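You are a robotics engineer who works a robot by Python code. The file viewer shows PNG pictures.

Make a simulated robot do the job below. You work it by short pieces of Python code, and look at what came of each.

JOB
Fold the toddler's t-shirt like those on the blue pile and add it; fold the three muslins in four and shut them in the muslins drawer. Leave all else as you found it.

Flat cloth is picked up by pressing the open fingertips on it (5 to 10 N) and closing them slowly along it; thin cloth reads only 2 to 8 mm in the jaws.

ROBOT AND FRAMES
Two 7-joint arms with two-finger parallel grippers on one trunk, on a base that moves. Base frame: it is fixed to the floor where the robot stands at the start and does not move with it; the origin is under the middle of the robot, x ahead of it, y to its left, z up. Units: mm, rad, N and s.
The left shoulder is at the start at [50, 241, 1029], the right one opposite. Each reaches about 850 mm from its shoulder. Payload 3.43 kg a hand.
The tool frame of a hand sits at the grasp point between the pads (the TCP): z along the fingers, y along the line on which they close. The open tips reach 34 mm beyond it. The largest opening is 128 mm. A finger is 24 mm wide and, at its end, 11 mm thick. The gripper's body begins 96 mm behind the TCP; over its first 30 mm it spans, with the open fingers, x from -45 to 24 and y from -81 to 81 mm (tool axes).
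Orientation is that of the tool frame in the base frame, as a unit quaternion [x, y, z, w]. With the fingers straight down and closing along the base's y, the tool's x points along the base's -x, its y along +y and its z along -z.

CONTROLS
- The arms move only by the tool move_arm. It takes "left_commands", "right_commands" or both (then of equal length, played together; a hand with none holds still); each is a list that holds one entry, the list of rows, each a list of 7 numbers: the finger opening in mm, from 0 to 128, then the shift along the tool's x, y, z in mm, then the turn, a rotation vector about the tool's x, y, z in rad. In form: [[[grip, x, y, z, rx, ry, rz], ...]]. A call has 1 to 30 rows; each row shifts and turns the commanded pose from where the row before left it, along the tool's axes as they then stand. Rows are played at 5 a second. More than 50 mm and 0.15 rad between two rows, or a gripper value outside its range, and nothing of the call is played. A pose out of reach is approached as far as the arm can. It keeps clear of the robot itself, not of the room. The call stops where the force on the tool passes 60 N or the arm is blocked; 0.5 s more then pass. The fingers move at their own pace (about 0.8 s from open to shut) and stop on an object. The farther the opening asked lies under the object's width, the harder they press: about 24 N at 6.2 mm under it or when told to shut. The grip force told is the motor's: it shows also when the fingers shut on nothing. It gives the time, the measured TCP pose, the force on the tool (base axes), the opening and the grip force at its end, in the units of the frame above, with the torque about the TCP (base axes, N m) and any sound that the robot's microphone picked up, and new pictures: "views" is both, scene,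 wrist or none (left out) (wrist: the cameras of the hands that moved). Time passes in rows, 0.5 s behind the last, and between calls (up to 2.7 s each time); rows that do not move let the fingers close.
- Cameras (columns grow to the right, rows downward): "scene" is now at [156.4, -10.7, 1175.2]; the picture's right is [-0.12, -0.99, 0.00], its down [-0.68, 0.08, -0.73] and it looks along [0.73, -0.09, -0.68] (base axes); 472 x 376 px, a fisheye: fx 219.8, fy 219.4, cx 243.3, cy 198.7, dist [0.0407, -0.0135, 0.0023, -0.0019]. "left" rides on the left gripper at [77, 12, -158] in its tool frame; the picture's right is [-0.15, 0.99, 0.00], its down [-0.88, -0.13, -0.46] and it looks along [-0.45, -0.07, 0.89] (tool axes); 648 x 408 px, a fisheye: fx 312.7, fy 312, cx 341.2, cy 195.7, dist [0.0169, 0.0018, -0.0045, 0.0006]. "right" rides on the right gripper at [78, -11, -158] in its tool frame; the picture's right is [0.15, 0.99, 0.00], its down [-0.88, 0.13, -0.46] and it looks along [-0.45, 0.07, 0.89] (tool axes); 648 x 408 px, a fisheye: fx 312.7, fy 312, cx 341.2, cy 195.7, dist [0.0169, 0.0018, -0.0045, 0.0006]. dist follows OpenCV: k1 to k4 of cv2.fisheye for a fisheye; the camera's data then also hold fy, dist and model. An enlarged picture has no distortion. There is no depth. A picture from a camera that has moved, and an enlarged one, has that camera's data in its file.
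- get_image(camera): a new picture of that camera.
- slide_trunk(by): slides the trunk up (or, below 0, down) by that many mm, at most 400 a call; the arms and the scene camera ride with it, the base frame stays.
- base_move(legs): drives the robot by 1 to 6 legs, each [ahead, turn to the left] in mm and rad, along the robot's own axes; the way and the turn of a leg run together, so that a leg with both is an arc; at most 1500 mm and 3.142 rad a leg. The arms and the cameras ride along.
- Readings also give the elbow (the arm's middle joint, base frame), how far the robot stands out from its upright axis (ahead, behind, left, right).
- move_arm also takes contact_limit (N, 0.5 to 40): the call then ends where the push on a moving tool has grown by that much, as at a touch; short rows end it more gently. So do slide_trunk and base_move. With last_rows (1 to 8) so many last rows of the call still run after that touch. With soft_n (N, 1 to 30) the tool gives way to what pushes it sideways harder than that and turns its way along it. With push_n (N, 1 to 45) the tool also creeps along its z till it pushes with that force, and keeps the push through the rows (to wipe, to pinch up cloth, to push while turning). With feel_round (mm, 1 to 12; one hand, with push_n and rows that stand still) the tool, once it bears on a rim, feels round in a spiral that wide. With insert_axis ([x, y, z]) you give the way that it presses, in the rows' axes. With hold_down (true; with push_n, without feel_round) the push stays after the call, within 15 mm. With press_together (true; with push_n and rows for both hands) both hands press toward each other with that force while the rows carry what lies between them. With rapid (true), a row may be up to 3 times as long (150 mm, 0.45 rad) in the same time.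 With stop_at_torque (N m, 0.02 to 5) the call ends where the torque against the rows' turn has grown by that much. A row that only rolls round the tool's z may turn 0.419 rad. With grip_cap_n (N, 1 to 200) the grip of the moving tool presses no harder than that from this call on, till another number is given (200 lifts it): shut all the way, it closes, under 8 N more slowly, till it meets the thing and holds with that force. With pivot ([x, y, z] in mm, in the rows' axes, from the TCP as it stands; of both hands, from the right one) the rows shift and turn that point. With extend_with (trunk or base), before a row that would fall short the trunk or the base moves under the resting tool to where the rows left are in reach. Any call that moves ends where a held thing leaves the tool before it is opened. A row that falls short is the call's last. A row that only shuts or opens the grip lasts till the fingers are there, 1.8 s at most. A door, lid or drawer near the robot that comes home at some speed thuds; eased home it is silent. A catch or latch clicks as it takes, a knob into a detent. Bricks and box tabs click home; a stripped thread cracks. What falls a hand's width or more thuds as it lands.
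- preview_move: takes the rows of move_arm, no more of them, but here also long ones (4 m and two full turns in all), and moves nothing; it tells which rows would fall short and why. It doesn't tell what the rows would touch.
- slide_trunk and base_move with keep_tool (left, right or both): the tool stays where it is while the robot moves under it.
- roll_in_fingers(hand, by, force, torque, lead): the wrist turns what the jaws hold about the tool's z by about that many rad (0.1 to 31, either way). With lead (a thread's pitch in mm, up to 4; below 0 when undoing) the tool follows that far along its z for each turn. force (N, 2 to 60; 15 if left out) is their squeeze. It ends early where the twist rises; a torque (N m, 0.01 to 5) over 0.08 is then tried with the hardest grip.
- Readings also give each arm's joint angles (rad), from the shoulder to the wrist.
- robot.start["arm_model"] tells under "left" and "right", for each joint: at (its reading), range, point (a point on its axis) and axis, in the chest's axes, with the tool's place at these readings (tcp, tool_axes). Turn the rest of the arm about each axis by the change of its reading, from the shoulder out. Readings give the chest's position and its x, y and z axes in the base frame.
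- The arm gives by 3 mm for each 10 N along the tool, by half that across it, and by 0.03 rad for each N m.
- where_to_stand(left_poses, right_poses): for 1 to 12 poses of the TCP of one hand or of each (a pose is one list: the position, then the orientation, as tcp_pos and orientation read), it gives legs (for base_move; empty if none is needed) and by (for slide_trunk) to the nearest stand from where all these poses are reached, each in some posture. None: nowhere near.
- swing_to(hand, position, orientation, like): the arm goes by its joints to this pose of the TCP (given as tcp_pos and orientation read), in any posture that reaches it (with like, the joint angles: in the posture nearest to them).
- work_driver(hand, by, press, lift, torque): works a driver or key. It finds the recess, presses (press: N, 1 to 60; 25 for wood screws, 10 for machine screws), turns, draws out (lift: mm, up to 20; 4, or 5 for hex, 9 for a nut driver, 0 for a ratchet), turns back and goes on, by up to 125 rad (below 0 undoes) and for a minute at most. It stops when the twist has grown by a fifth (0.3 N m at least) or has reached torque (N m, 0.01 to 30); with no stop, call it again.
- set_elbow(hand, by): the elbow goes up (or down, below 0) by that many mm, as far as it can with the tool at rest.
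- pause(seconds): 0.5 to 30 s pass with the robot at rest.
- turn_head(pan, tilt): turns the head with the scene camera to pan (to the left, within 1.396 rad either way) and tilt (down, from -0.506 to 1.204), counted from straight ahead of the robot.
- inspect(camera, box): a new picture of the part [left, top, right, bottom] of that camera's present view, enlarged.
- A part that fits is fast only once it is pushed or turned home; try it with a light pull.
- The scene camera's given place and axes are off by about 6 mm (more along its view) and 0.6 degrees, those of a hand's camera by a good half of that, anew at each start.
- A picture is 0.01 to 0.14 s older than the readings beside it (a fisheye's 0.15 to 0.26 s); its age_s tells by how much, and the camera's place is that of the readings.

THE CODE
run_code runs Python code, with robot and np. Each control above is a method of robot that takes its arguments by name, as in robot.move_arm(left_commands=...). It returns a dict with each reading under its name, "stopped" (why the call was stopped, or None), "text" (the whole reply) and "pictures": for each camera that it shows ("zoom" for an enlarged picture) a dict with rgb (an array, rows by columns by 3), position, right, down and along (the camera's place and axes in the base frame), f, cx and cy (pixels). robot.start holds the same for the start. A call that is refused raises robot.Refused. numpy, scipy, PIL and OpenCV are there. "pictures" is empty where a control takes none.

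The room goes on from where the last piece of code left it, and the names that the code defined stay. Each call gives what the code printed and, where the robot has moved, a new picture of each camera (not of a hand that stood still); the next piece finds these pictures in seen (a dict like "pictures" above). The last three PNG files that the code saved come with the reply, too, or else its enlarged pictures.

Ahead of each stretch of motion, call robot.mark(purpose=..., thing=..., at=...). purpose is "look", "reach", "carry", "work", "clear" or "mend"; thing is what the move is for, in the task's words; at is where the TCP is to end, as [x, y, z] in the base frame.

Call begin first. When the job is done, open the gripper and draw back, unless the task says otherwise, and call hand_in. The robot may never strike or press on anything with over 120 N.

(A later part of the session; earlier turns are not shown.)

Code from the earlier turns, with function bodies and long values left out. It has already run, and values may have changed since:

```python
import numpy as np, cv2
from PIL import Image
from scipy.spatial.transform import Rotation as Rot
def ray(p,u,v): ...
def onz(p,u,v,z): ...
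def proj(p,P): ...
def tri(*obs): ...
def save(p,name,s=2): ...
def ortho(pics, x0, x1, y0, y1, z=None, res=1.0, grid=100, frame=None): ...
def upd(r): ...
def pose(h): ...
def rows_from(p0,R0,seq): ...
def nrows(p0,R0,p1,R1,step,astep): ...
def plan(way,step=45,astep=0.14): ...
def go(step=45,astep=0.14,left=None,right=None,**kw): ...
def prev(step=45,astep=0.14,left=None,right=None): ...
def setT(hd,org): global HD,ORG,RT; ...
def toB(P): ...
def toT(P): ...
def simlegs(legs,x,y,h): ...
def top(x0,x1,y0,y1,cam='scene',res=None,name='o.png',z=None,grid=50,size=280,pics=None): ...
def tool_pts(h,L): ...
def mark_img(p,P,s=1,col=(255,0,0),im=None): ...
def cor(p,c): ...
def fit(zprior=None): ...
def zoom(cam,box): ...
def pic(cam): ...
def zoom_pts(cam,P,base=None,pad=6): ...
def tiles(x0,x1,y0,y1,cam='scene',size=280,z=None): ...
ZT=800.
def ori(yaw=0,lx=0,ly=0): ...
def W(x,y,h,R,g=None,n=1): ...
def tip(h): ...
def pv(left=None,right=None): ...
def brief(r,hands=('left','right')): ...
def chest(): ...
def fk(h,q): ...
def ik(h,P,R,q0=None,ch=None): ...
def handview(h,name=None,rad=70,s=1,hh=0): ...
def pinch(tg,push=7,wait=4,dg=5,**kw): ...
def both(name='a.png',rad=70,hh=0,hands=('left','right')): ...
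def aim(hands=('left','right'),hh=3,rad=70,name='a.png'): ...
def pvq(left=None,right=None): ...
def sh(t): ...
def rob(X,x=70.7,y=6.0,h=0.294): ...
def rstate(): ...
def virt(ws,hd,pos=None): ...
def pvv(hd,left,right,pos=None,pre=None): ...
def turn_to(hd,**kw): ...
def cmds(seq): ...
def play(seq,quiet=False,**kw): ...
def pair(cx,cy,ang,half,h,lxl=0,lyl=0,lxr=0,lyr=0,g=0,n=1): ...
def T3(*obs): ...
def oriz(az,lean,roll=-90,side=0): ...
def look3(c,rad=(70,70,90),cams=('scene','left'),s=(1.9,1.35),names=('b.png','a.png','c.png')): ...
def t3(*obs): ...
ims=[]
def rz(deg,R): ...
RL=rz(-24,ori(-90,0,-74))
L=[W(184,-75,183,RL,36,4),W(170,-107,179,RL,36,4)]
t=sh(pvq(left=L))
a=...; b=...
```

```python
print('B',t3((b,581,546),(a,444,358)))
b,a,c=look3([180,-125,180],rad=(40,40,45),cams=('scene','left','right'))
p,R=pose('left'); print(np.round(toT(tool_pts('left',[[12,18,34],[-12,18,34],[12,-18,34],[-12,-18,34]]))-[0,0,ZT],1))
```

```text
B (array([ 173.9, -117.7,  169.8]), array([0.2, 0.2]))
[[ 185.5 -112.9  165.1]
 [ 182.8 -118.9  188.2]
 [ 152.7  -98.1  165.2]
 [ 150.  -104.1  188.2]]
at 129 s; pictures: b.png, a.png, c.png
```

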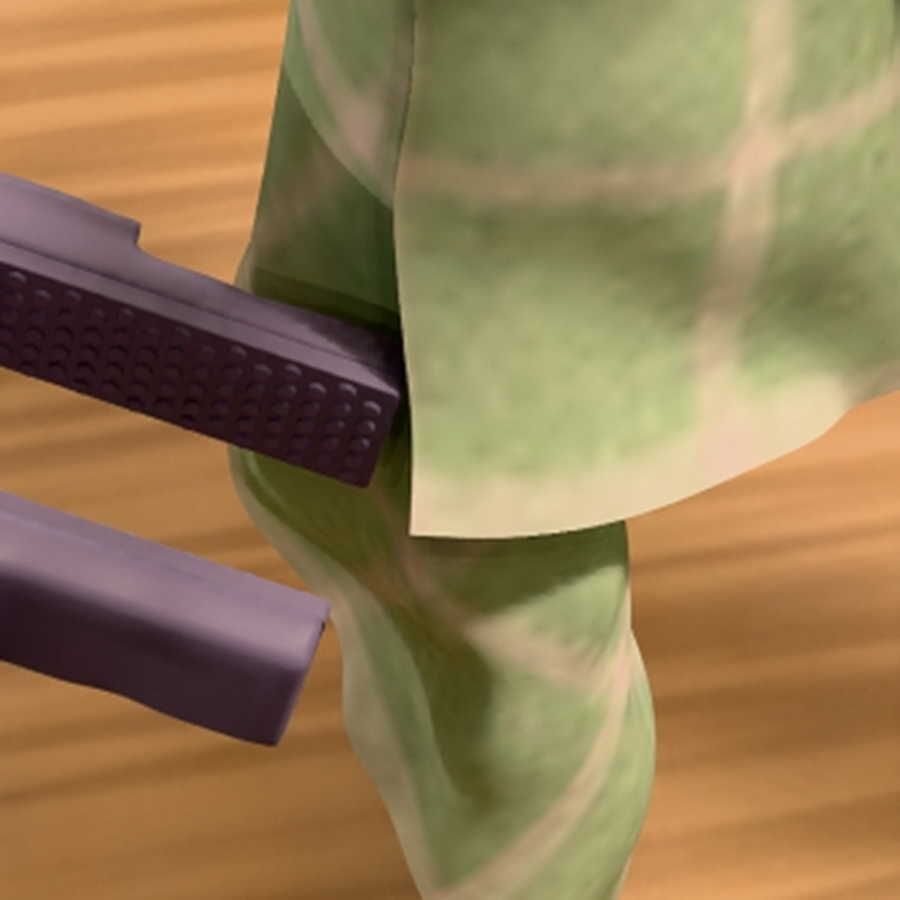

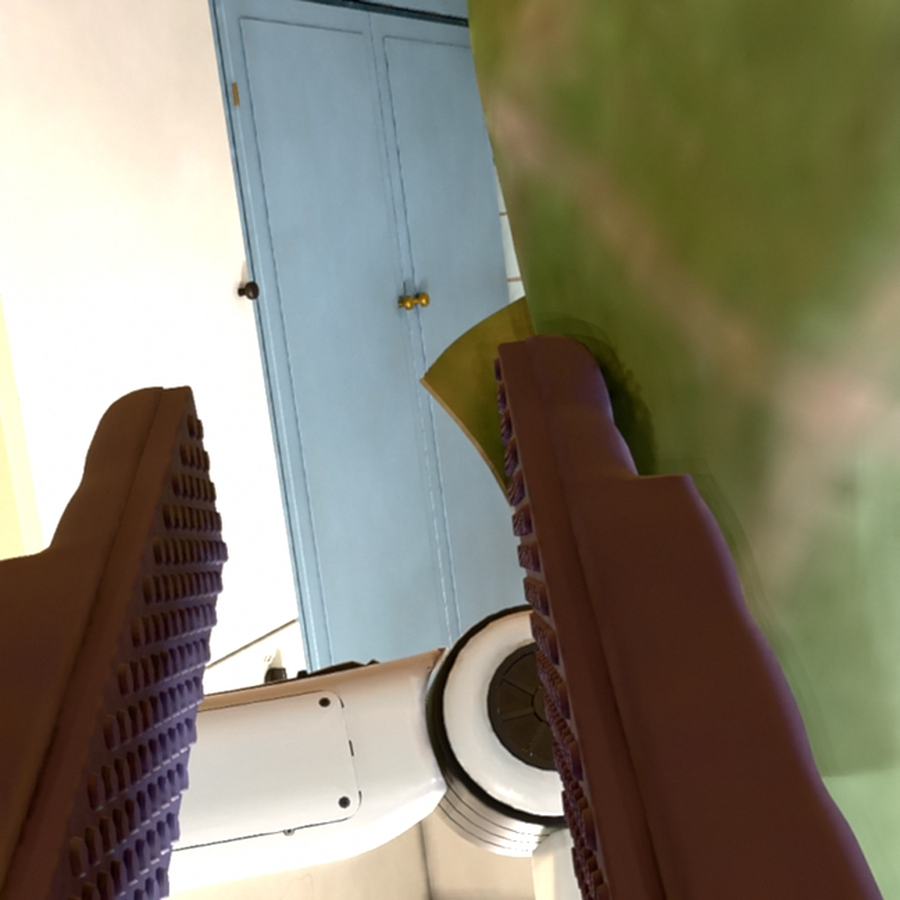

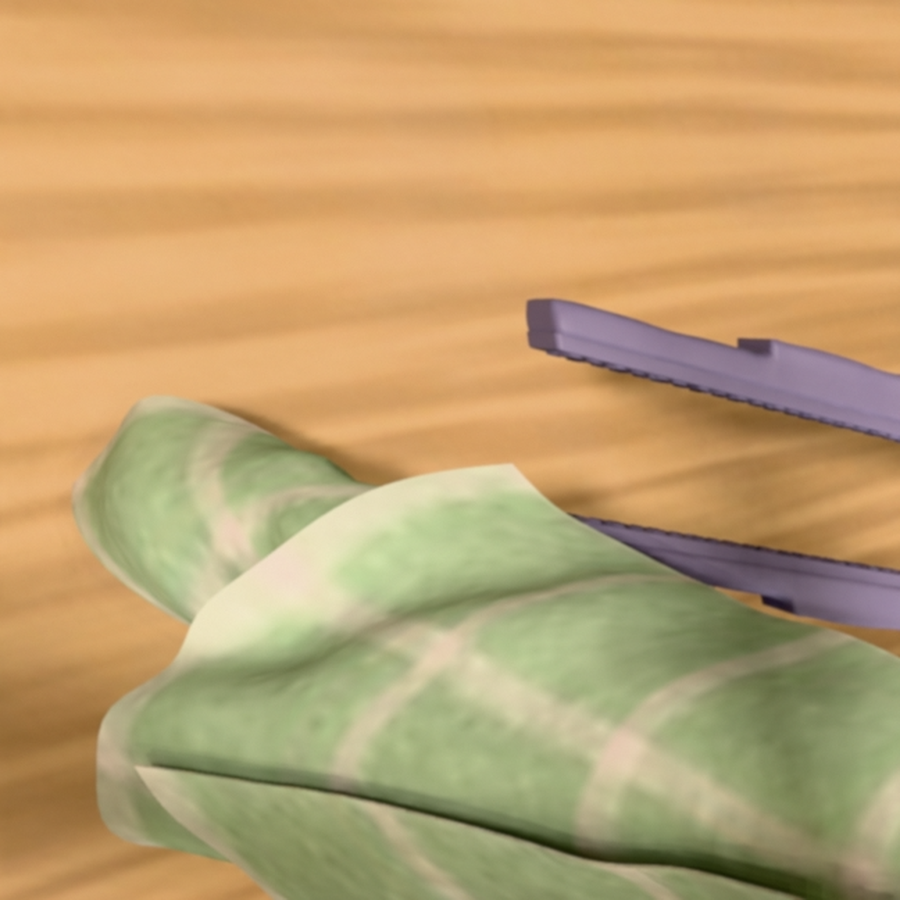

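```python
RL=rz(-12,ori(-90,0,-76))
robot.mark(purpose='reach',thing='green muslin: second corner',at=list(W(163,-122,167,RL)[0]))
r=go(left=[W(163,-122,167,RL,36,3),W(163,-122,167,RL,36,2)])
b,a,c=look3([180,-125,175],rad=(40,40,45),cams=('scene','left','right'))
```

```text
t=129.8 stopped=None
  left tip=[ 164.2 -120.5  165.7] F=[ 0.4 -0.4  0. ] w=35.7 gf=0.0 q=[ 1.03  0.86 -1.24  1.81  2.45 -0.81 -1.34]
at 130 s; pictures: scene, left, b.png, a.png, c.png
```

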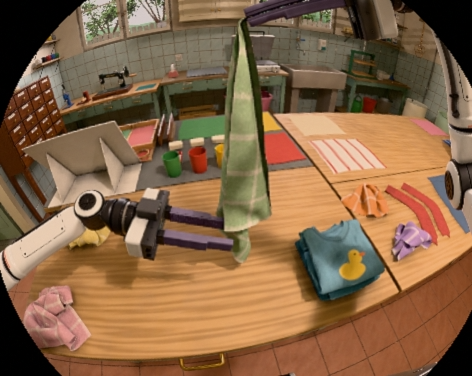

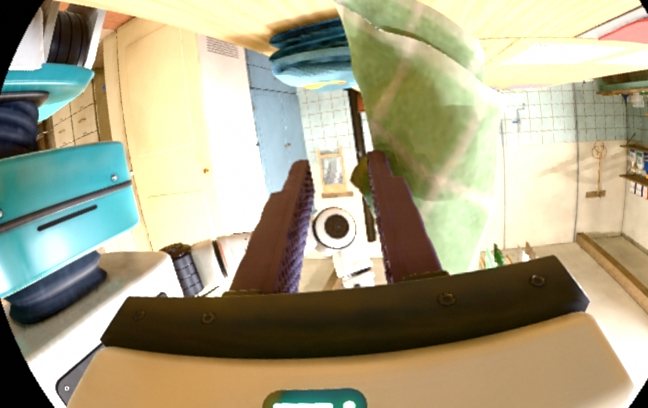

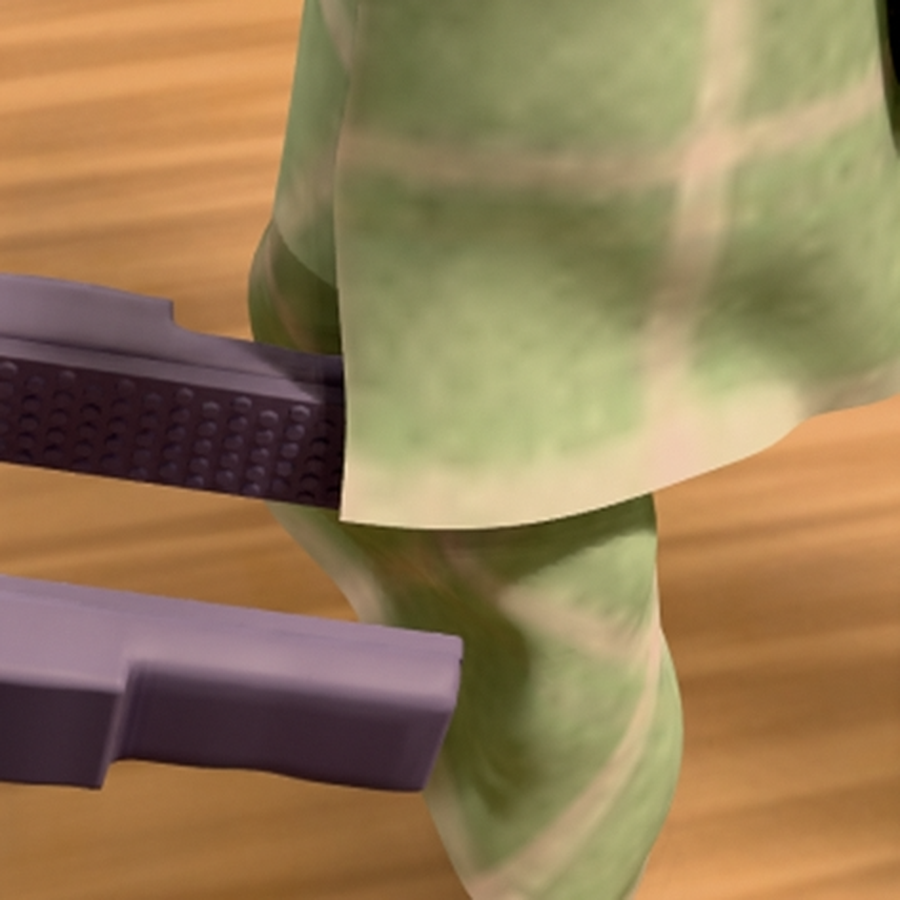

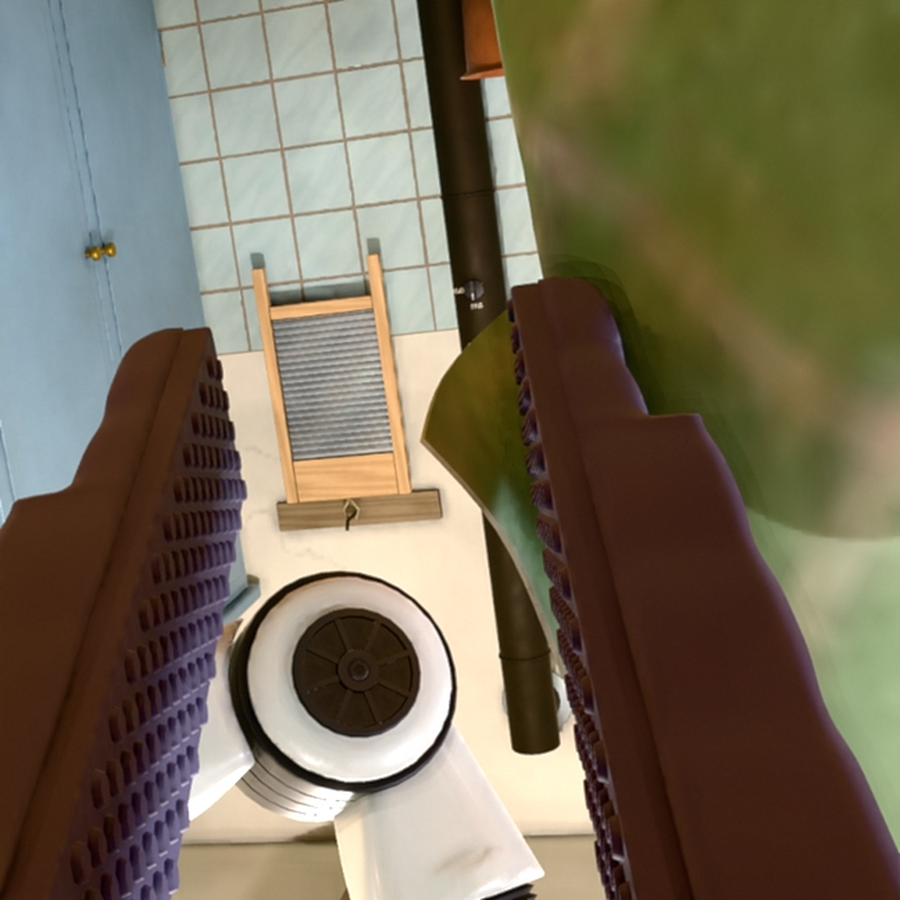

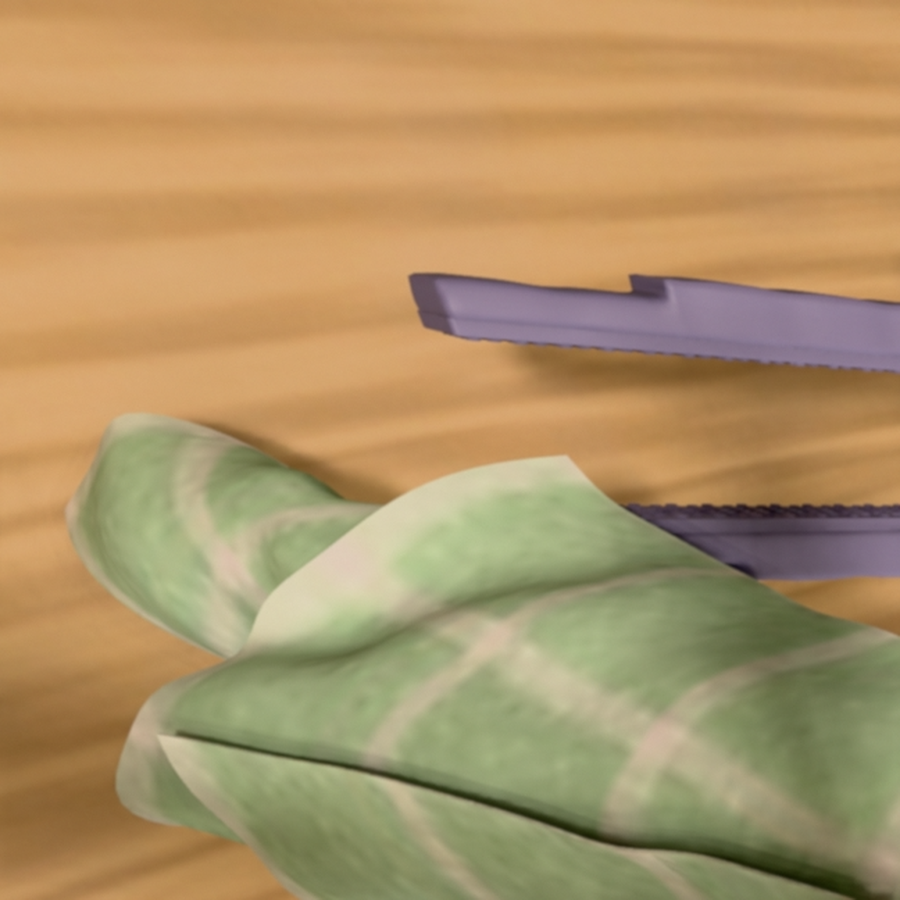

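```python
print('B',t3((b,340,520),(a,422,442),(c,568,457)))
robot.mark(purpose='reach',thing='green muslin: second corner',at=list(W(166,-127,178,RL)[0]))
r=go(left=[W(166,-127,178,RL,26,2),W(168,-128,179,RL,0,1),W(168,-128,179,RL,0,3)])
b,a,c=look3([175,-125,175],rad=(40,40,45),cams=('scene','left','right'))
```

```text
B (array([ 171.9, -109.4,  172.1]), array([2.4, 0.7, 2.8]))
t=131.5 stopped=None
  left tip=[ 168.4 -130.4  178.2] F=[-1.  -0.2  0.3] w=1.7 gf=23.3 q=[ 1.06  0.83 -1.23  1.79  2.44 -0.82 -1.3 ]
at 132 s; pictures: scene, left, b.png, a.png, c.png
```

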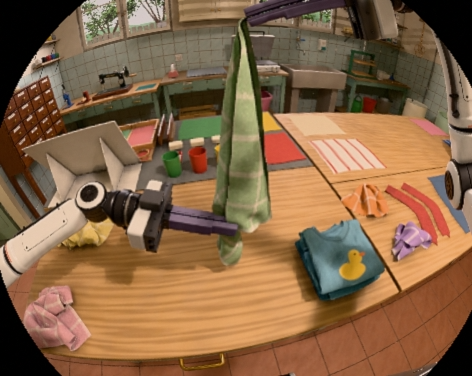

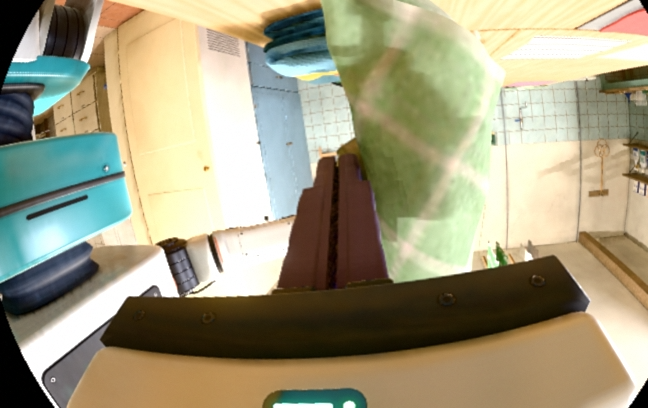

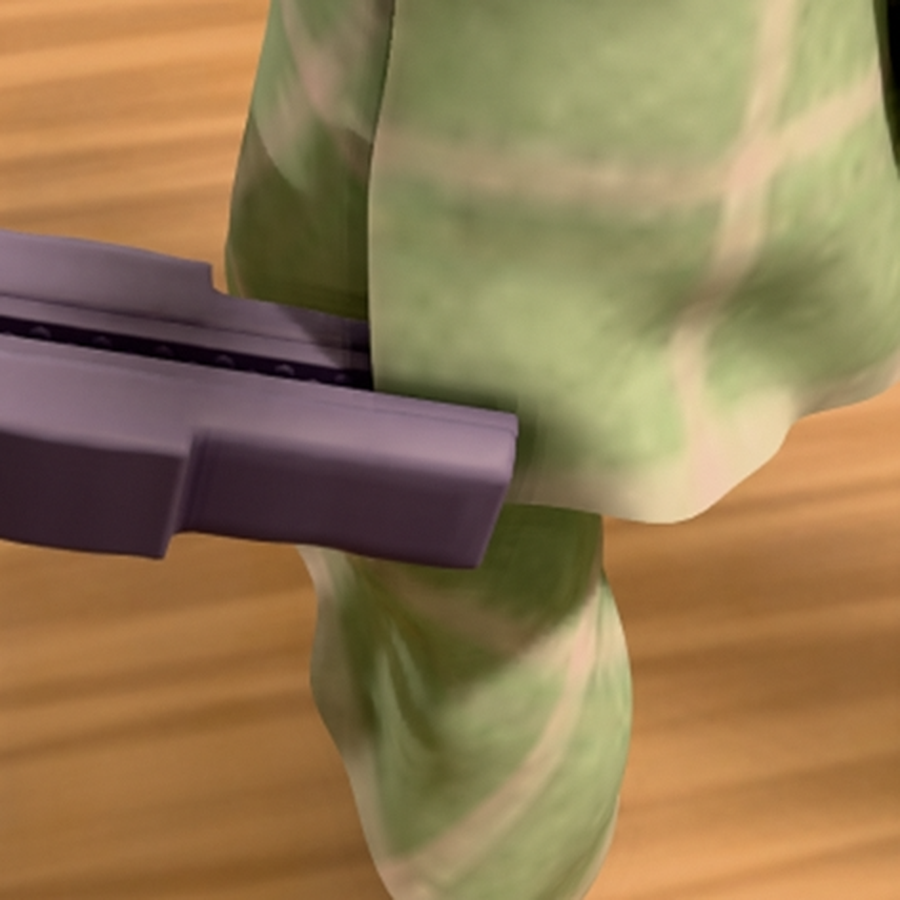

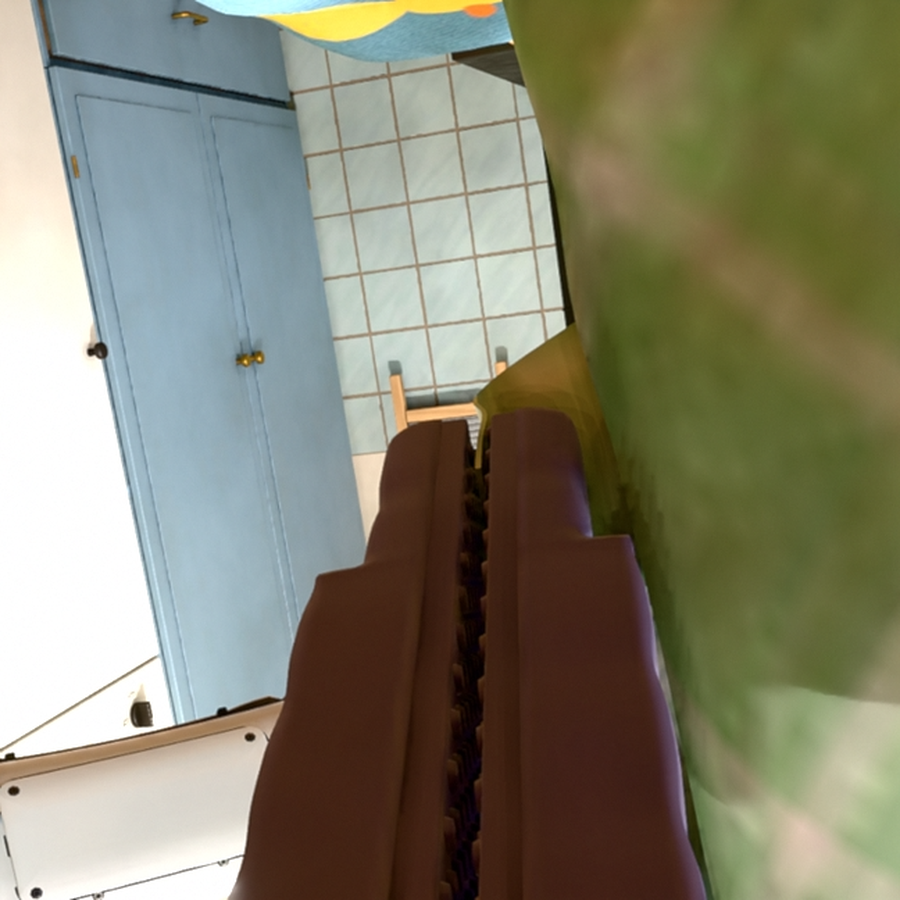

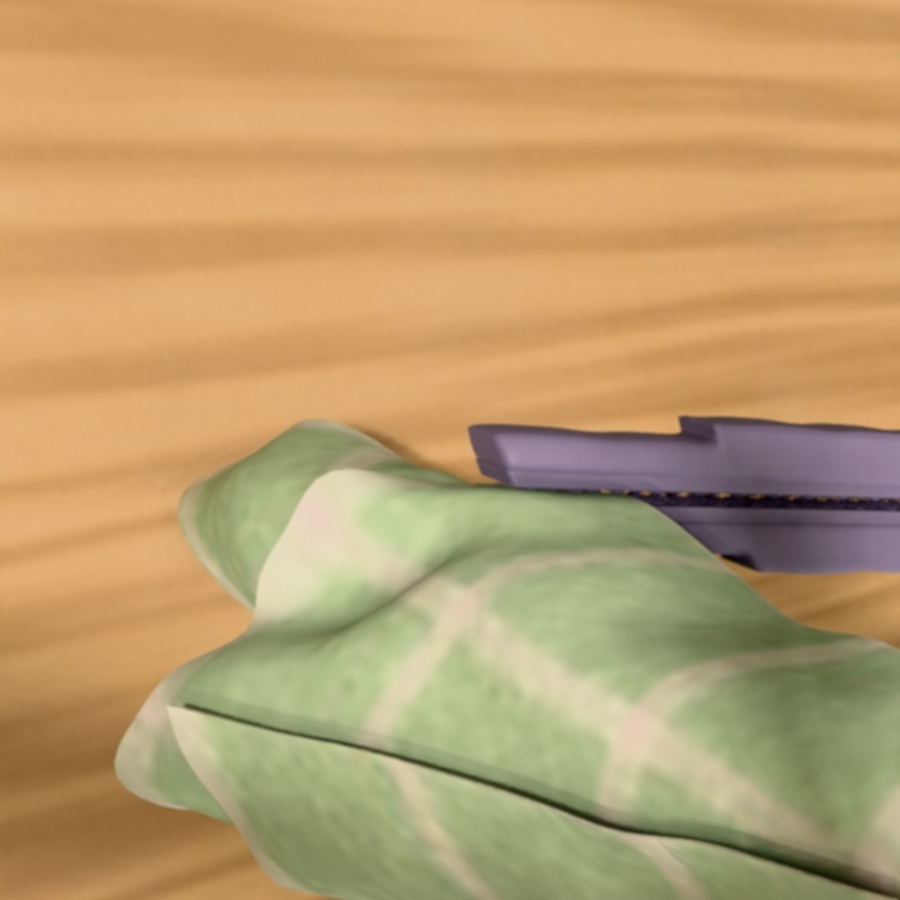

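```python
L=[W(185,-20,270,ori(-90,10,-55),0),W(230,50,370,ori(-90,30,-25),0),W(265,66,390,ori(-90,40,-12),0)]
Rr=[W(230,-190,500,oriz(55,62),0),W(250,-240,450,oriz(35,50),0),W(265,-254,390,ori(-90,40,15),0)]
t=sh(pvq(left=L,right=Rr)); print(t)
if 'every' in t:
    robot.mark(purpose='work',thing='green muslin: spread it',at=list(L[-1][0]))
    r=go(left=L,right=Rr,step=25,astep=.1)
    b,=look3([260,-95,200],rad=(10,210,210),cams=('scene',))
    _=both(hh=385,rad=60)
```

```text
every row is in reach
t=136.8 stopped=None
  left tip=[265.4  66.1 392.5] F=[-0.1 -0.1 -0.7] w=1.7 gf=23.8 q=[ 2.13  0.88 -1.35  1.98  1.57 -1.59 -0.33]
  right tip=[ 265.7 -254.7  389.8] F=[-0.2  0.4 -0.1] w=1.5 gf=24.0 q=[ 1.66  0.7  -0.83  1.86 -1.75  1.74 -0.59]
at 137 s; pictures: scene, right, left, b.png, a.png
```

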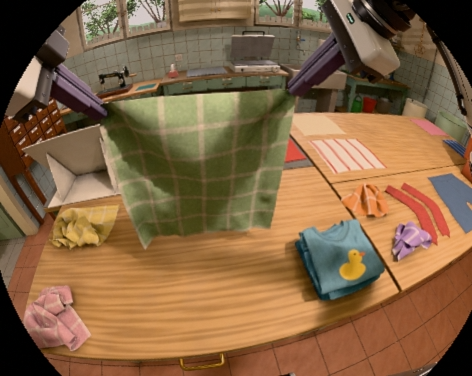

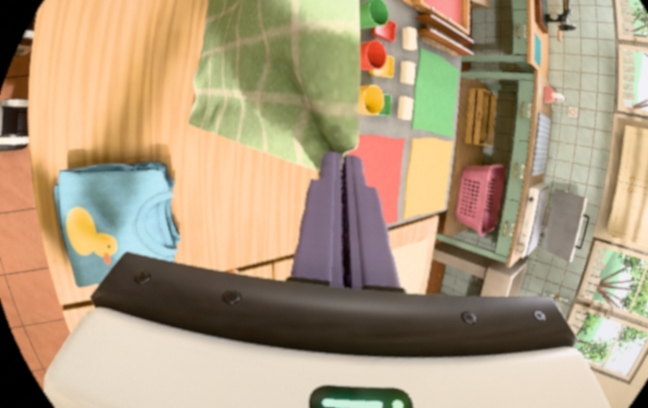

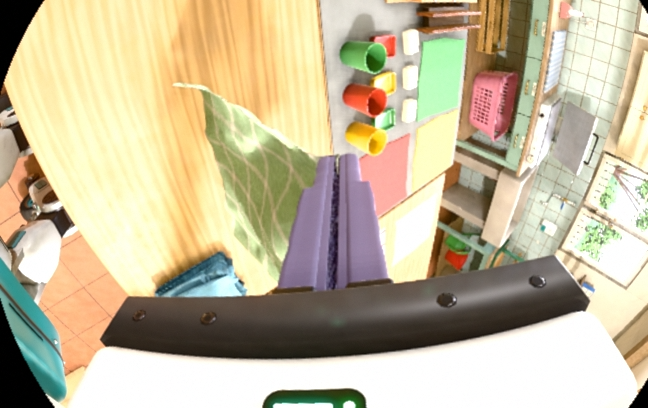

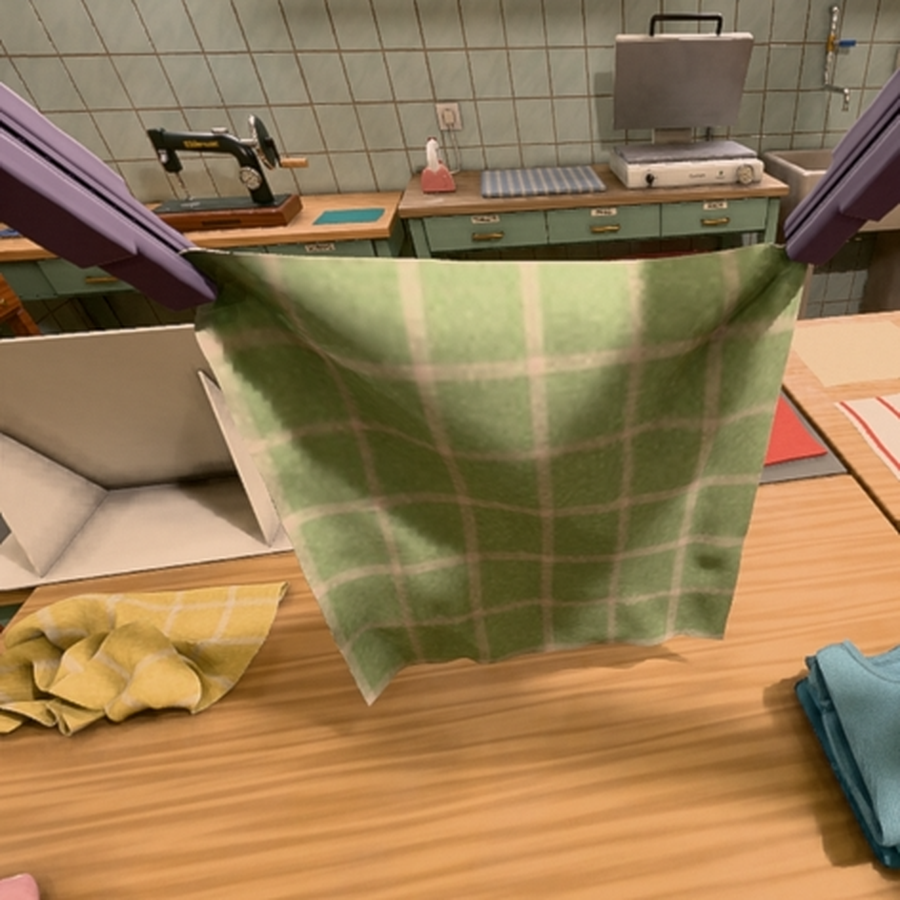

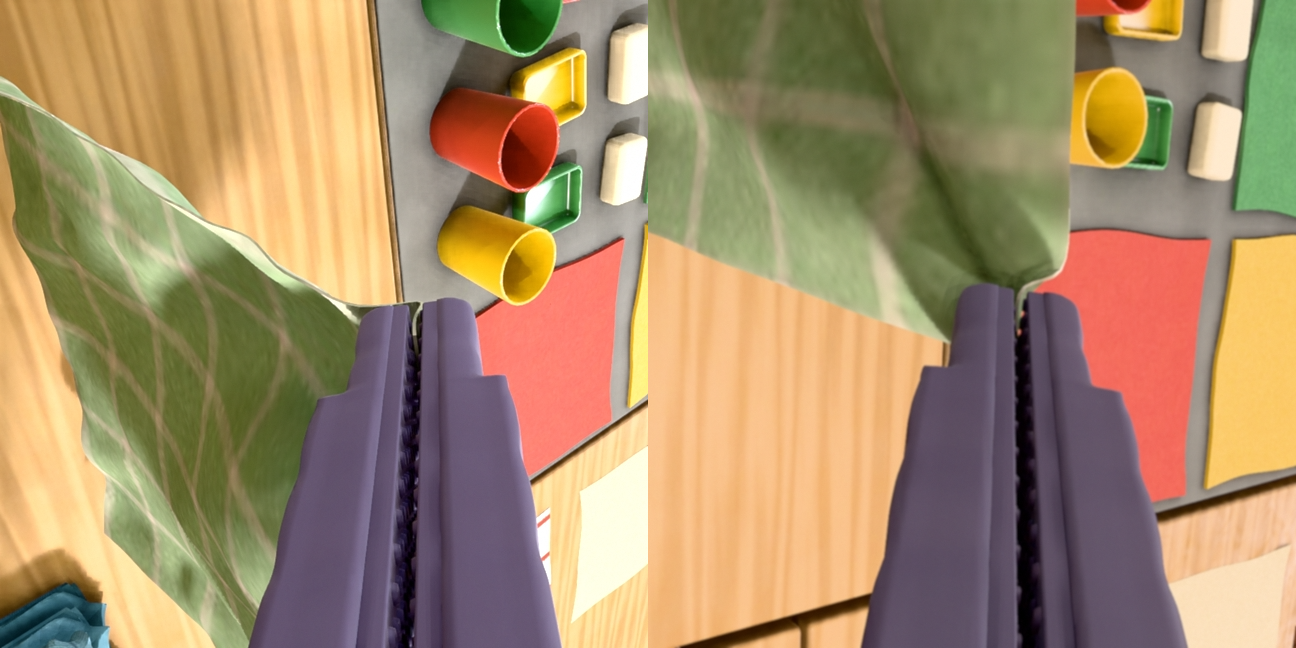

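```python
def two(x,h,lx,yl,yr,g=0,n=1,inl=-10,inr=12,dx=0):
    return W(x+dx,yl,h,ori(-90,lx,inl),g,n),W(x,yr,h,ori(-90,lx,inr),g,n)
ws=[two(x,h,lx,76,-250) for x,h,lx in[(340,365,45),(305,335,43),(225,305,35),(135,255,20),(65,195,5),(30,150,-5)]]
L=[w[0] for w in ws]; Rr=[w[1] for w in ws]
ws2=[two(x,h,lx,76,-250) for x,h,lx in[(100,120,-20),(170,60,-35),(200,16,-42)]]
t=sh(pvq(left=L+[w[0] for w in ws2],right=Rr+[w[1] for w in ws2])); print(t)
if 'every' in t:
    robot.mark(purpose='work',thing='green muslin: lay its lower half down',at=list(L[-1][0]))
    r=go(left=L,right=Rr,step=25,astep=.1)
    _=top(-20,400,-330,160,z=802,res=0.55,grid=50)
    _=top(-20,400,-330,160,cam='right',z=802,res=0.55,grid=50,name='c.png')
```

```text
every row is in reach
t=142.7 stopped=None
  left tip=[ 29.6  75.  146.7] F=[ 0.6  0.6 -0.6] w=1.7 gf=24.2 q=[ 1.77  1.08 -1.5   2.47  1.92 -1.48 -0.07]
  right tip=[  28.6 -249.4  151.3] F=[0.5 0.1 0.5] w=1.5 gf=24.0 q=[ 1.34  0.95 -1.05  2.32 -1.3   1.73 -0.28]
at 143 s; pictures: scene, right, left, o.png, c.png
```

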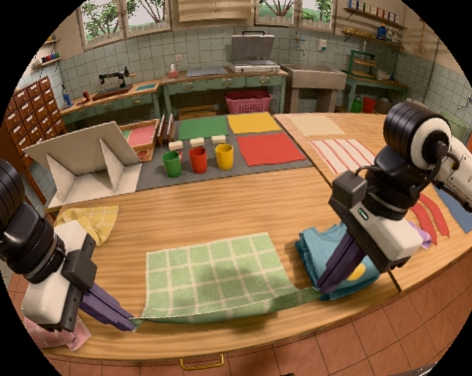

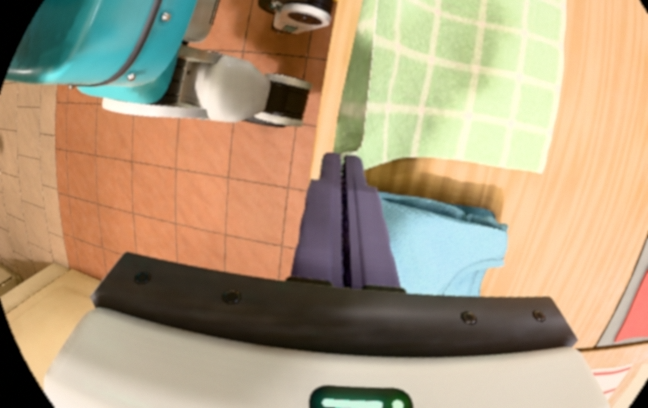

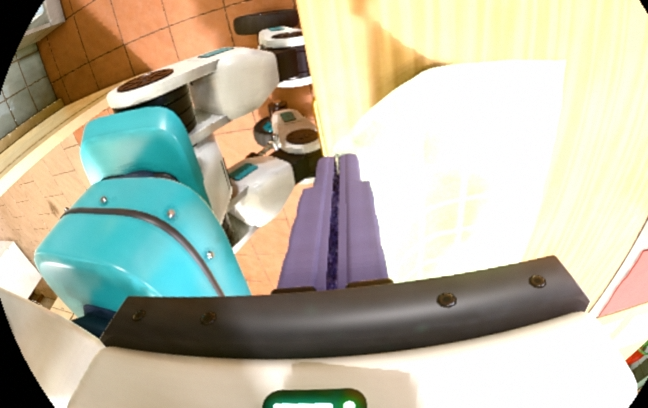

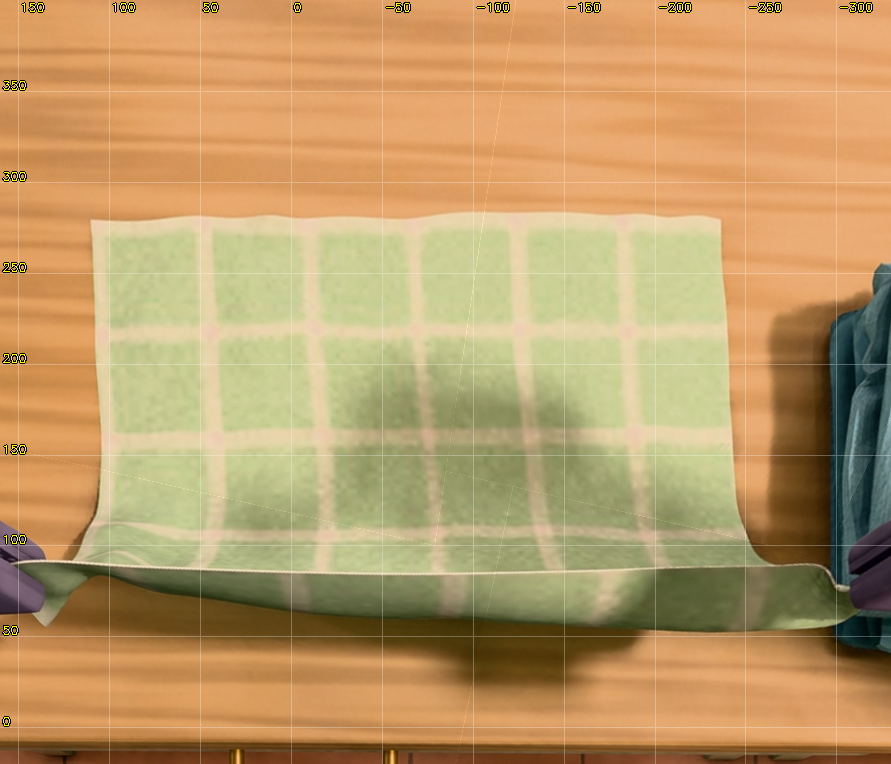

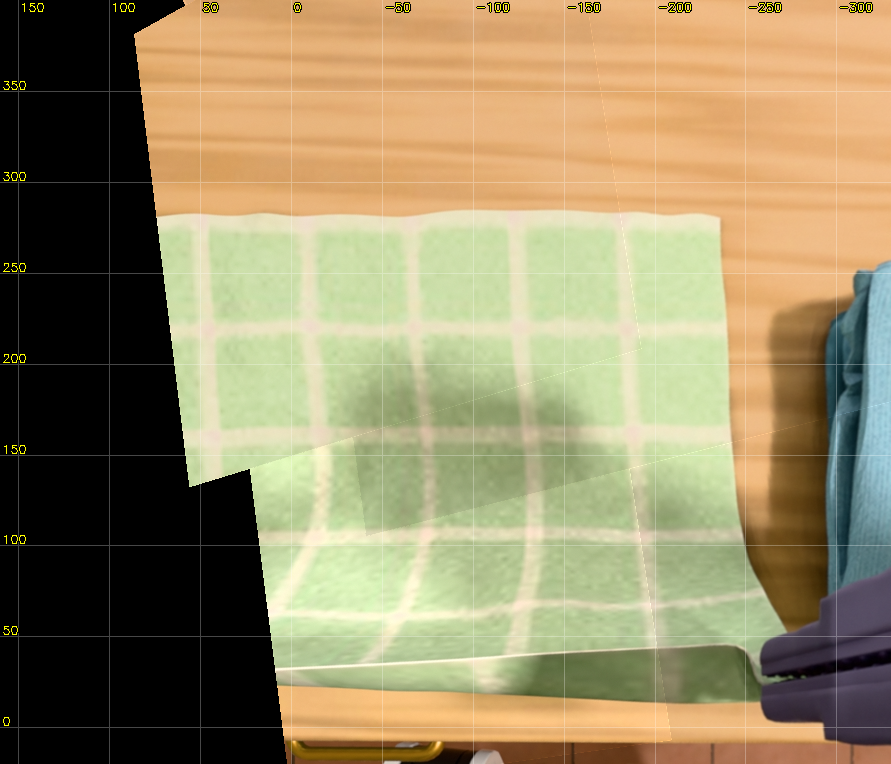

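```python
def two2(x,h,lx,yl,yr,g=0,n=1,dx=0,inl=-8,inr=10):
    return W(x+dx,yl,h,ori(-90,lx,inl),g,n),W(x,yr,h,ori(-90,lx,inr),g,n)
ws=[two2(100,140,-14,86,-241),two2(185,100,-24,96,-231,dx=-2),two2(243,50,-30,102,-225,dx=-5),two2(266,13,-32,103,-224,dx=-6,n=3)]
L=[w[0] for w in ws]; Rr=[w[1] for w in ws]
ws2=[two2(272,17,-30,103,-224,dx=-6,g=20),two2(300,45,-20,103,-224,g=24)]
t=sh(pvq(left=L+[w[0] for w in ws2],right=Rr+[w[1] for w in ws2])); print(t)
if 'every' in t:
    robot.mark(purpose='work',thing='green muslin: fold it in half',at=list(L[-1][0]))
    r=go(left=L,right=Rr,step=25,astep=.1)
    _=top(40,340,-300,160,z=803,res=0.5,grid=50)
    _=both(hh=5,rad=60)
```

```text
right hand would fall short: row 4, 5, 6, 7, 8 (row 4: joint 4 at its end (1 is at the shoulder); short by 6.0 mm and 0.0 rad; no clear posture reaches the last pose from here; it does with the base 100.0 mm ah
at 143 s; pictures: scene
```

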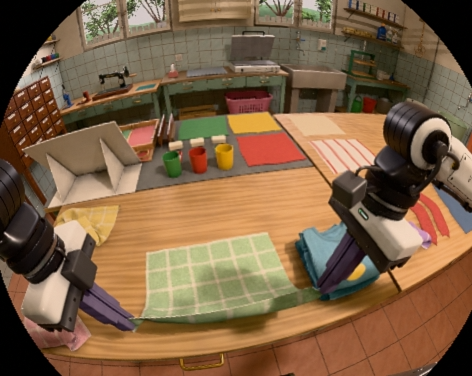

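```python
L=[W(100,86,140,ori(-90,-14,-8),0),W(183,96,100,ori(-90,-24,-8),0),W(238,102,50,ori(-90,-30,-8),0),W(260,103,13,ori(-90,-31,-8),0,3)]
Rr=[W(100,-241,140,ori(-90,-12,10),0),W(185,-231,100,ori(-90,-18,10),0),W(243,-225,50,ori(-90,-21,10),0),W(266,-224,12,ori(-90,-21,10),0,3)]
L2=[W(266,103,16,ori(-90,-29,-8),20,3),W(295,103,40,ori(-90,-18,-8),24,3)]
R2=[W(272,-224,14,ori(-90,-19,10),20,3),W(298,-224,38,ori(-90,-10,10),24,3)]
t=sh(pvq(left=L+L2,right=Rr+R2)); print(t)
if 'every' in t:
    robot.mark(purpose='work',thing='green muslin: fold it in half',at=list(L[-1][0]))
    r=go(left=L,right=Rr,step=25,astep=.1)
    _=top(40,340,-300,160,z=803,res=0.5,grid=50)
    _=both(hh=5,rad=60)
```

```text
every row is in reach
t=146.4 stopped=None
  left tip=[259.1 103.6  13.9] F=[ 0.2 -0.4  0.4] w=1.7 gf=24.1 q=[ 1.43  0.41 -1.68  0.75  1.96 -1.8  -1.12]
  right tip=[ 264.9 -226.2   10.9] F=[-1.5  0.5  2.7] w=1.5 gf=24.4 q=[ 1.38  0.15 -1.45  0.64 -1.45  1.75 -1.18]
at 146 s; pictures: scene, right, left, o.png, a.png
```

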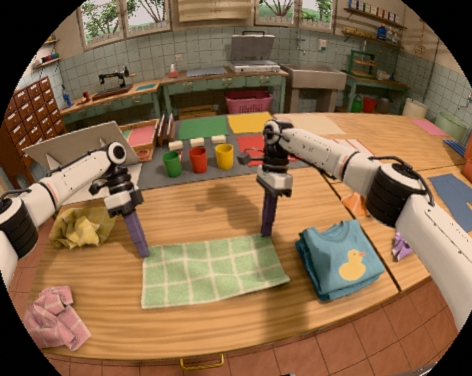

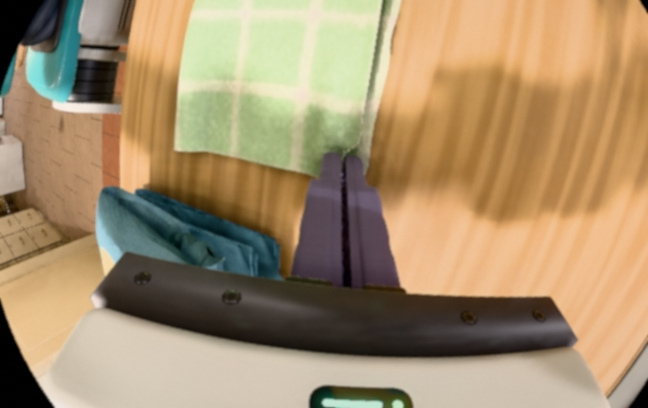

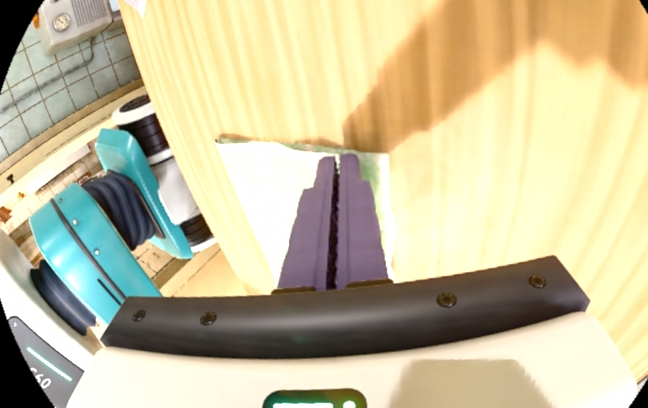

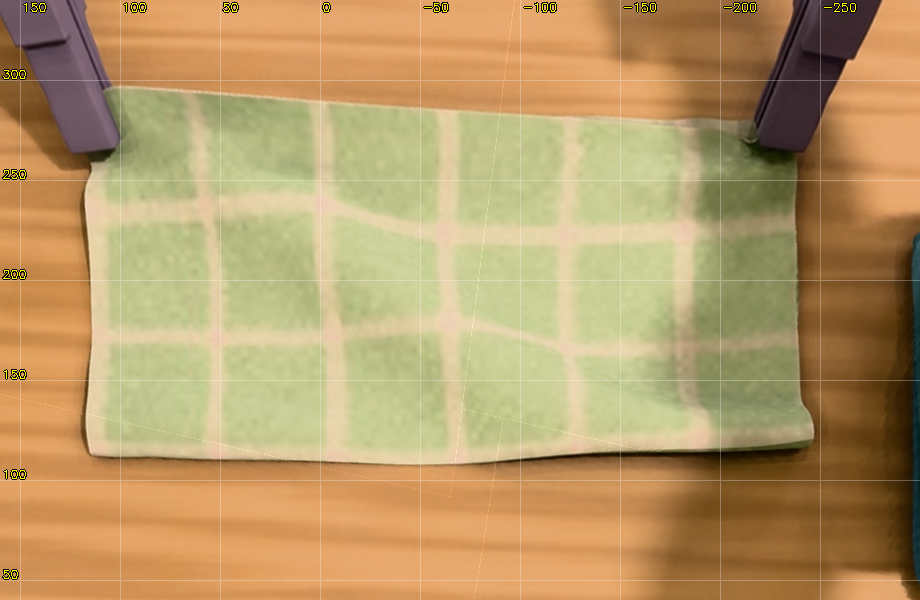

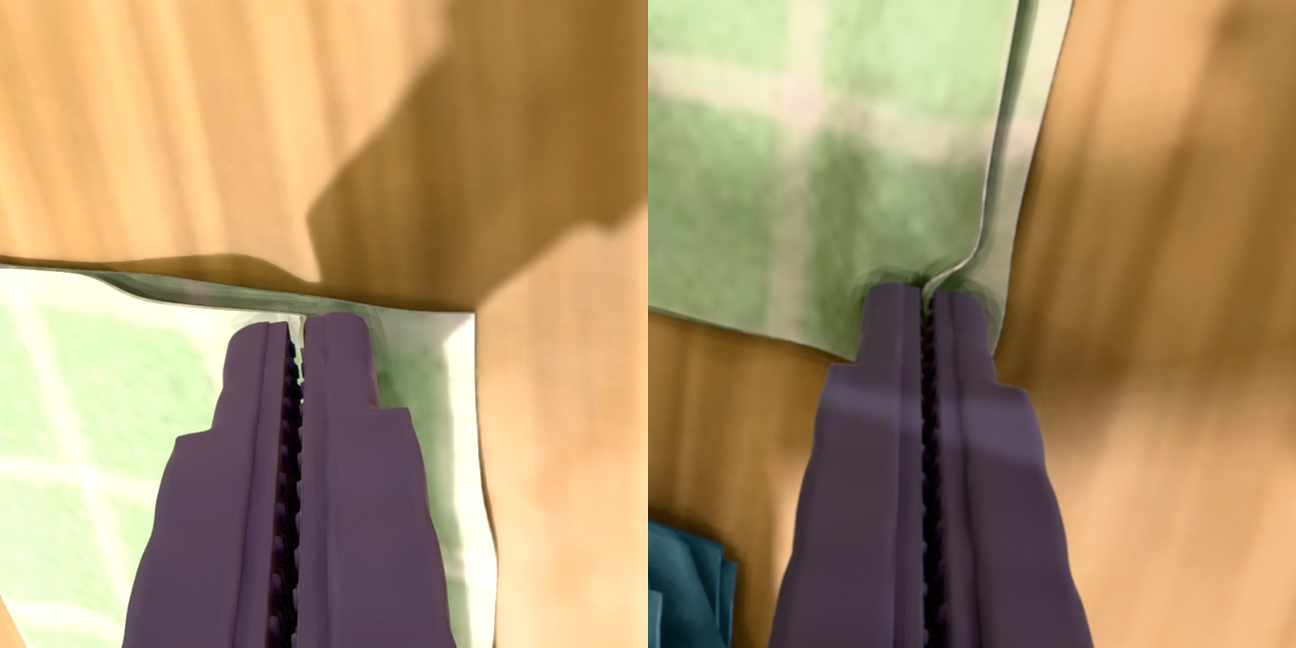

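```python
L2=[W(270,103,18,ori(-90,-28,-8),20,3),W(299,103,42,ori(-90,-17,-8),24,3),W(300,60,85,ori(-135,0,0),40)]
R2=[W(272,-224,17,ori(-90,-19,10),20,3),W(298,-224,40,ori(-90,-10,10),24,3),W(215,-170,85,ori(-135,10,0),40)]
t=sh(pvq(left=L2,right=R2)); print(t)
if 'every' in t:
    robot.mark(purpose='clear',thing='green muslin: corners',at=list(L2[-1][0]))
    r=go(left=L2,right=R2)
    robot.mark(purpose='reach',thing='green muslin: left end',at=list(W(265,100,25,ori(-180))[0]))
    r=turn_to(3)
    _=top(40,340,-300,160,z=803,res=0.5,grid=50)
    _=top(60,340,0,180,cam='left',z=803,res=0.4,grid=20,name='b.png')
```

```text
every row is in reach
t=149.7 stopped=None
  left tip=[302.   60.7  84.2] F=[ 0.1  0.6 -0.3] w=39.8 gf=0.1 q=[ 1.66  0.56 -1.68  1.42  1.66 -1.52 -1.4 ]
  right tip=[ 216.8 -166.7   85.2] F=[ 1.1 -0.6  0.3] w=42.5 gf=0.1 q=[ 1.52  0.43 -1.49  1.79 -1.78  1.58  0.47]
turn None [-247.7  -63.2    2.6]
at 151 s; pictures: scene, right, left, o.png, b.png
```

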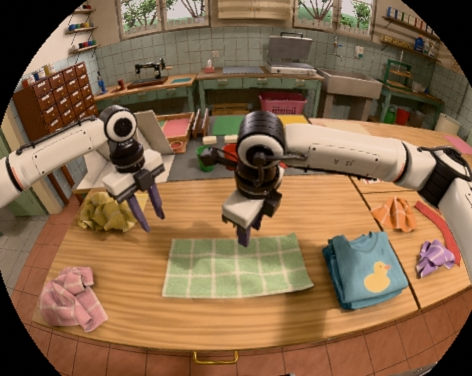

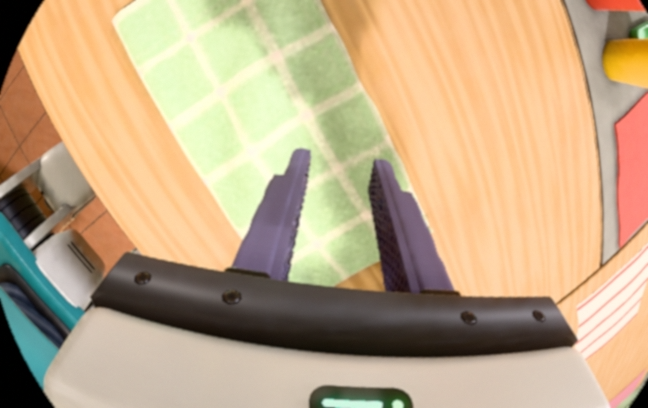

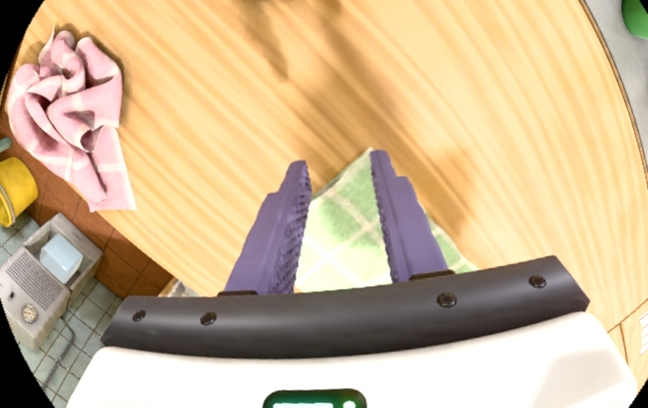

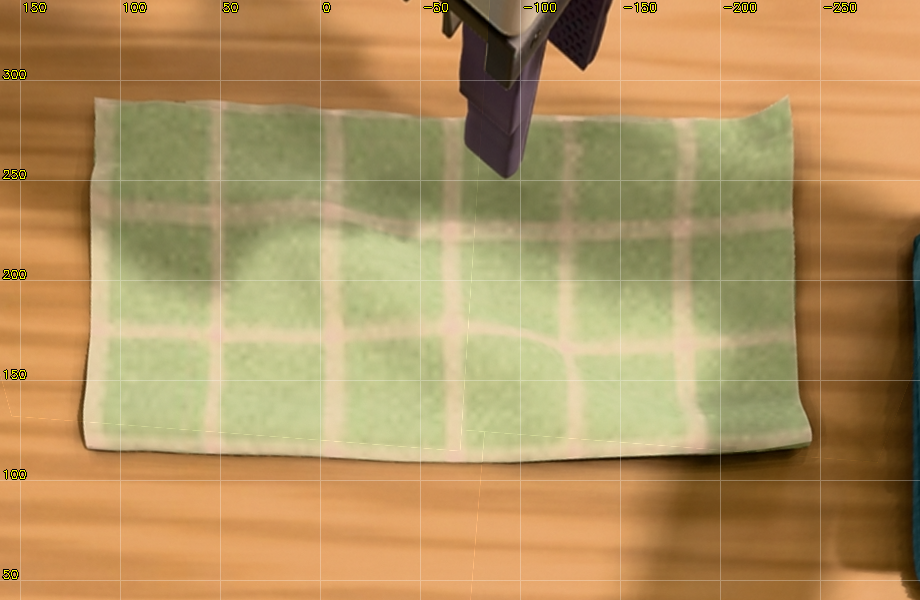

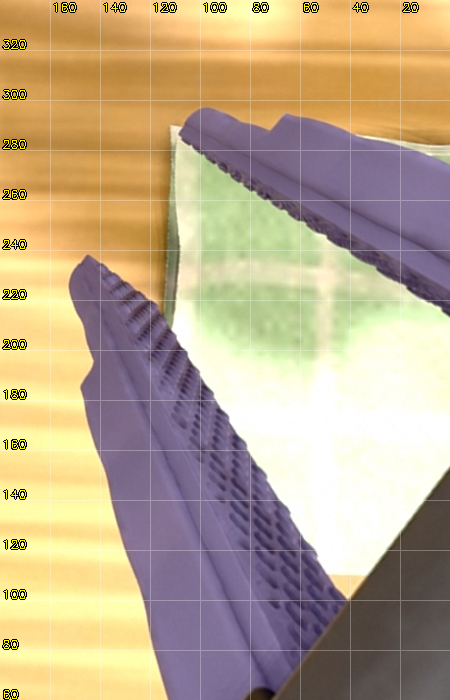

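```python
L=[W(280,115,50,ori(-172,0),38),W(269,98,18,ori(-180,0,-3),38)]; Rr=[W(140,0,55,ori(-165,16),38),W(134,101,18,ori(-180,9,-2),38)]
t=sh(pvq(left=L+[W(269,98,0,ori(-180,0,-3))],right=Rr+[W(134,101,0,ori(-180,9,-2))])); print(t)
if 'every' in t:
    robot.mark(purpose='reach',thing='green muslin: left end',at=list(L[-1][0]))
    r=go(left=L,right=Rr)
    aim(hh=2,rad=60)
```

```text
every row is in reach
t=153.5 stopped=None
  left tip=[268.1  98.1  18.7] F=[ 0.   0.6 -0.2] w=37.6 gf=0.0 q=[ 1.52  0.51 -1.68  1.43  1.58 -1.4  -2.26]
  right tip=[134.1 101.   18.6] F=[0.2 1.2 0.3] w=38.2 gf=0.0 q=[ 1.33 -0.26 -1.54  1.36 -1.97  1.66  1.64]
at 153 s; pictures: scene, right, left, a.png
```

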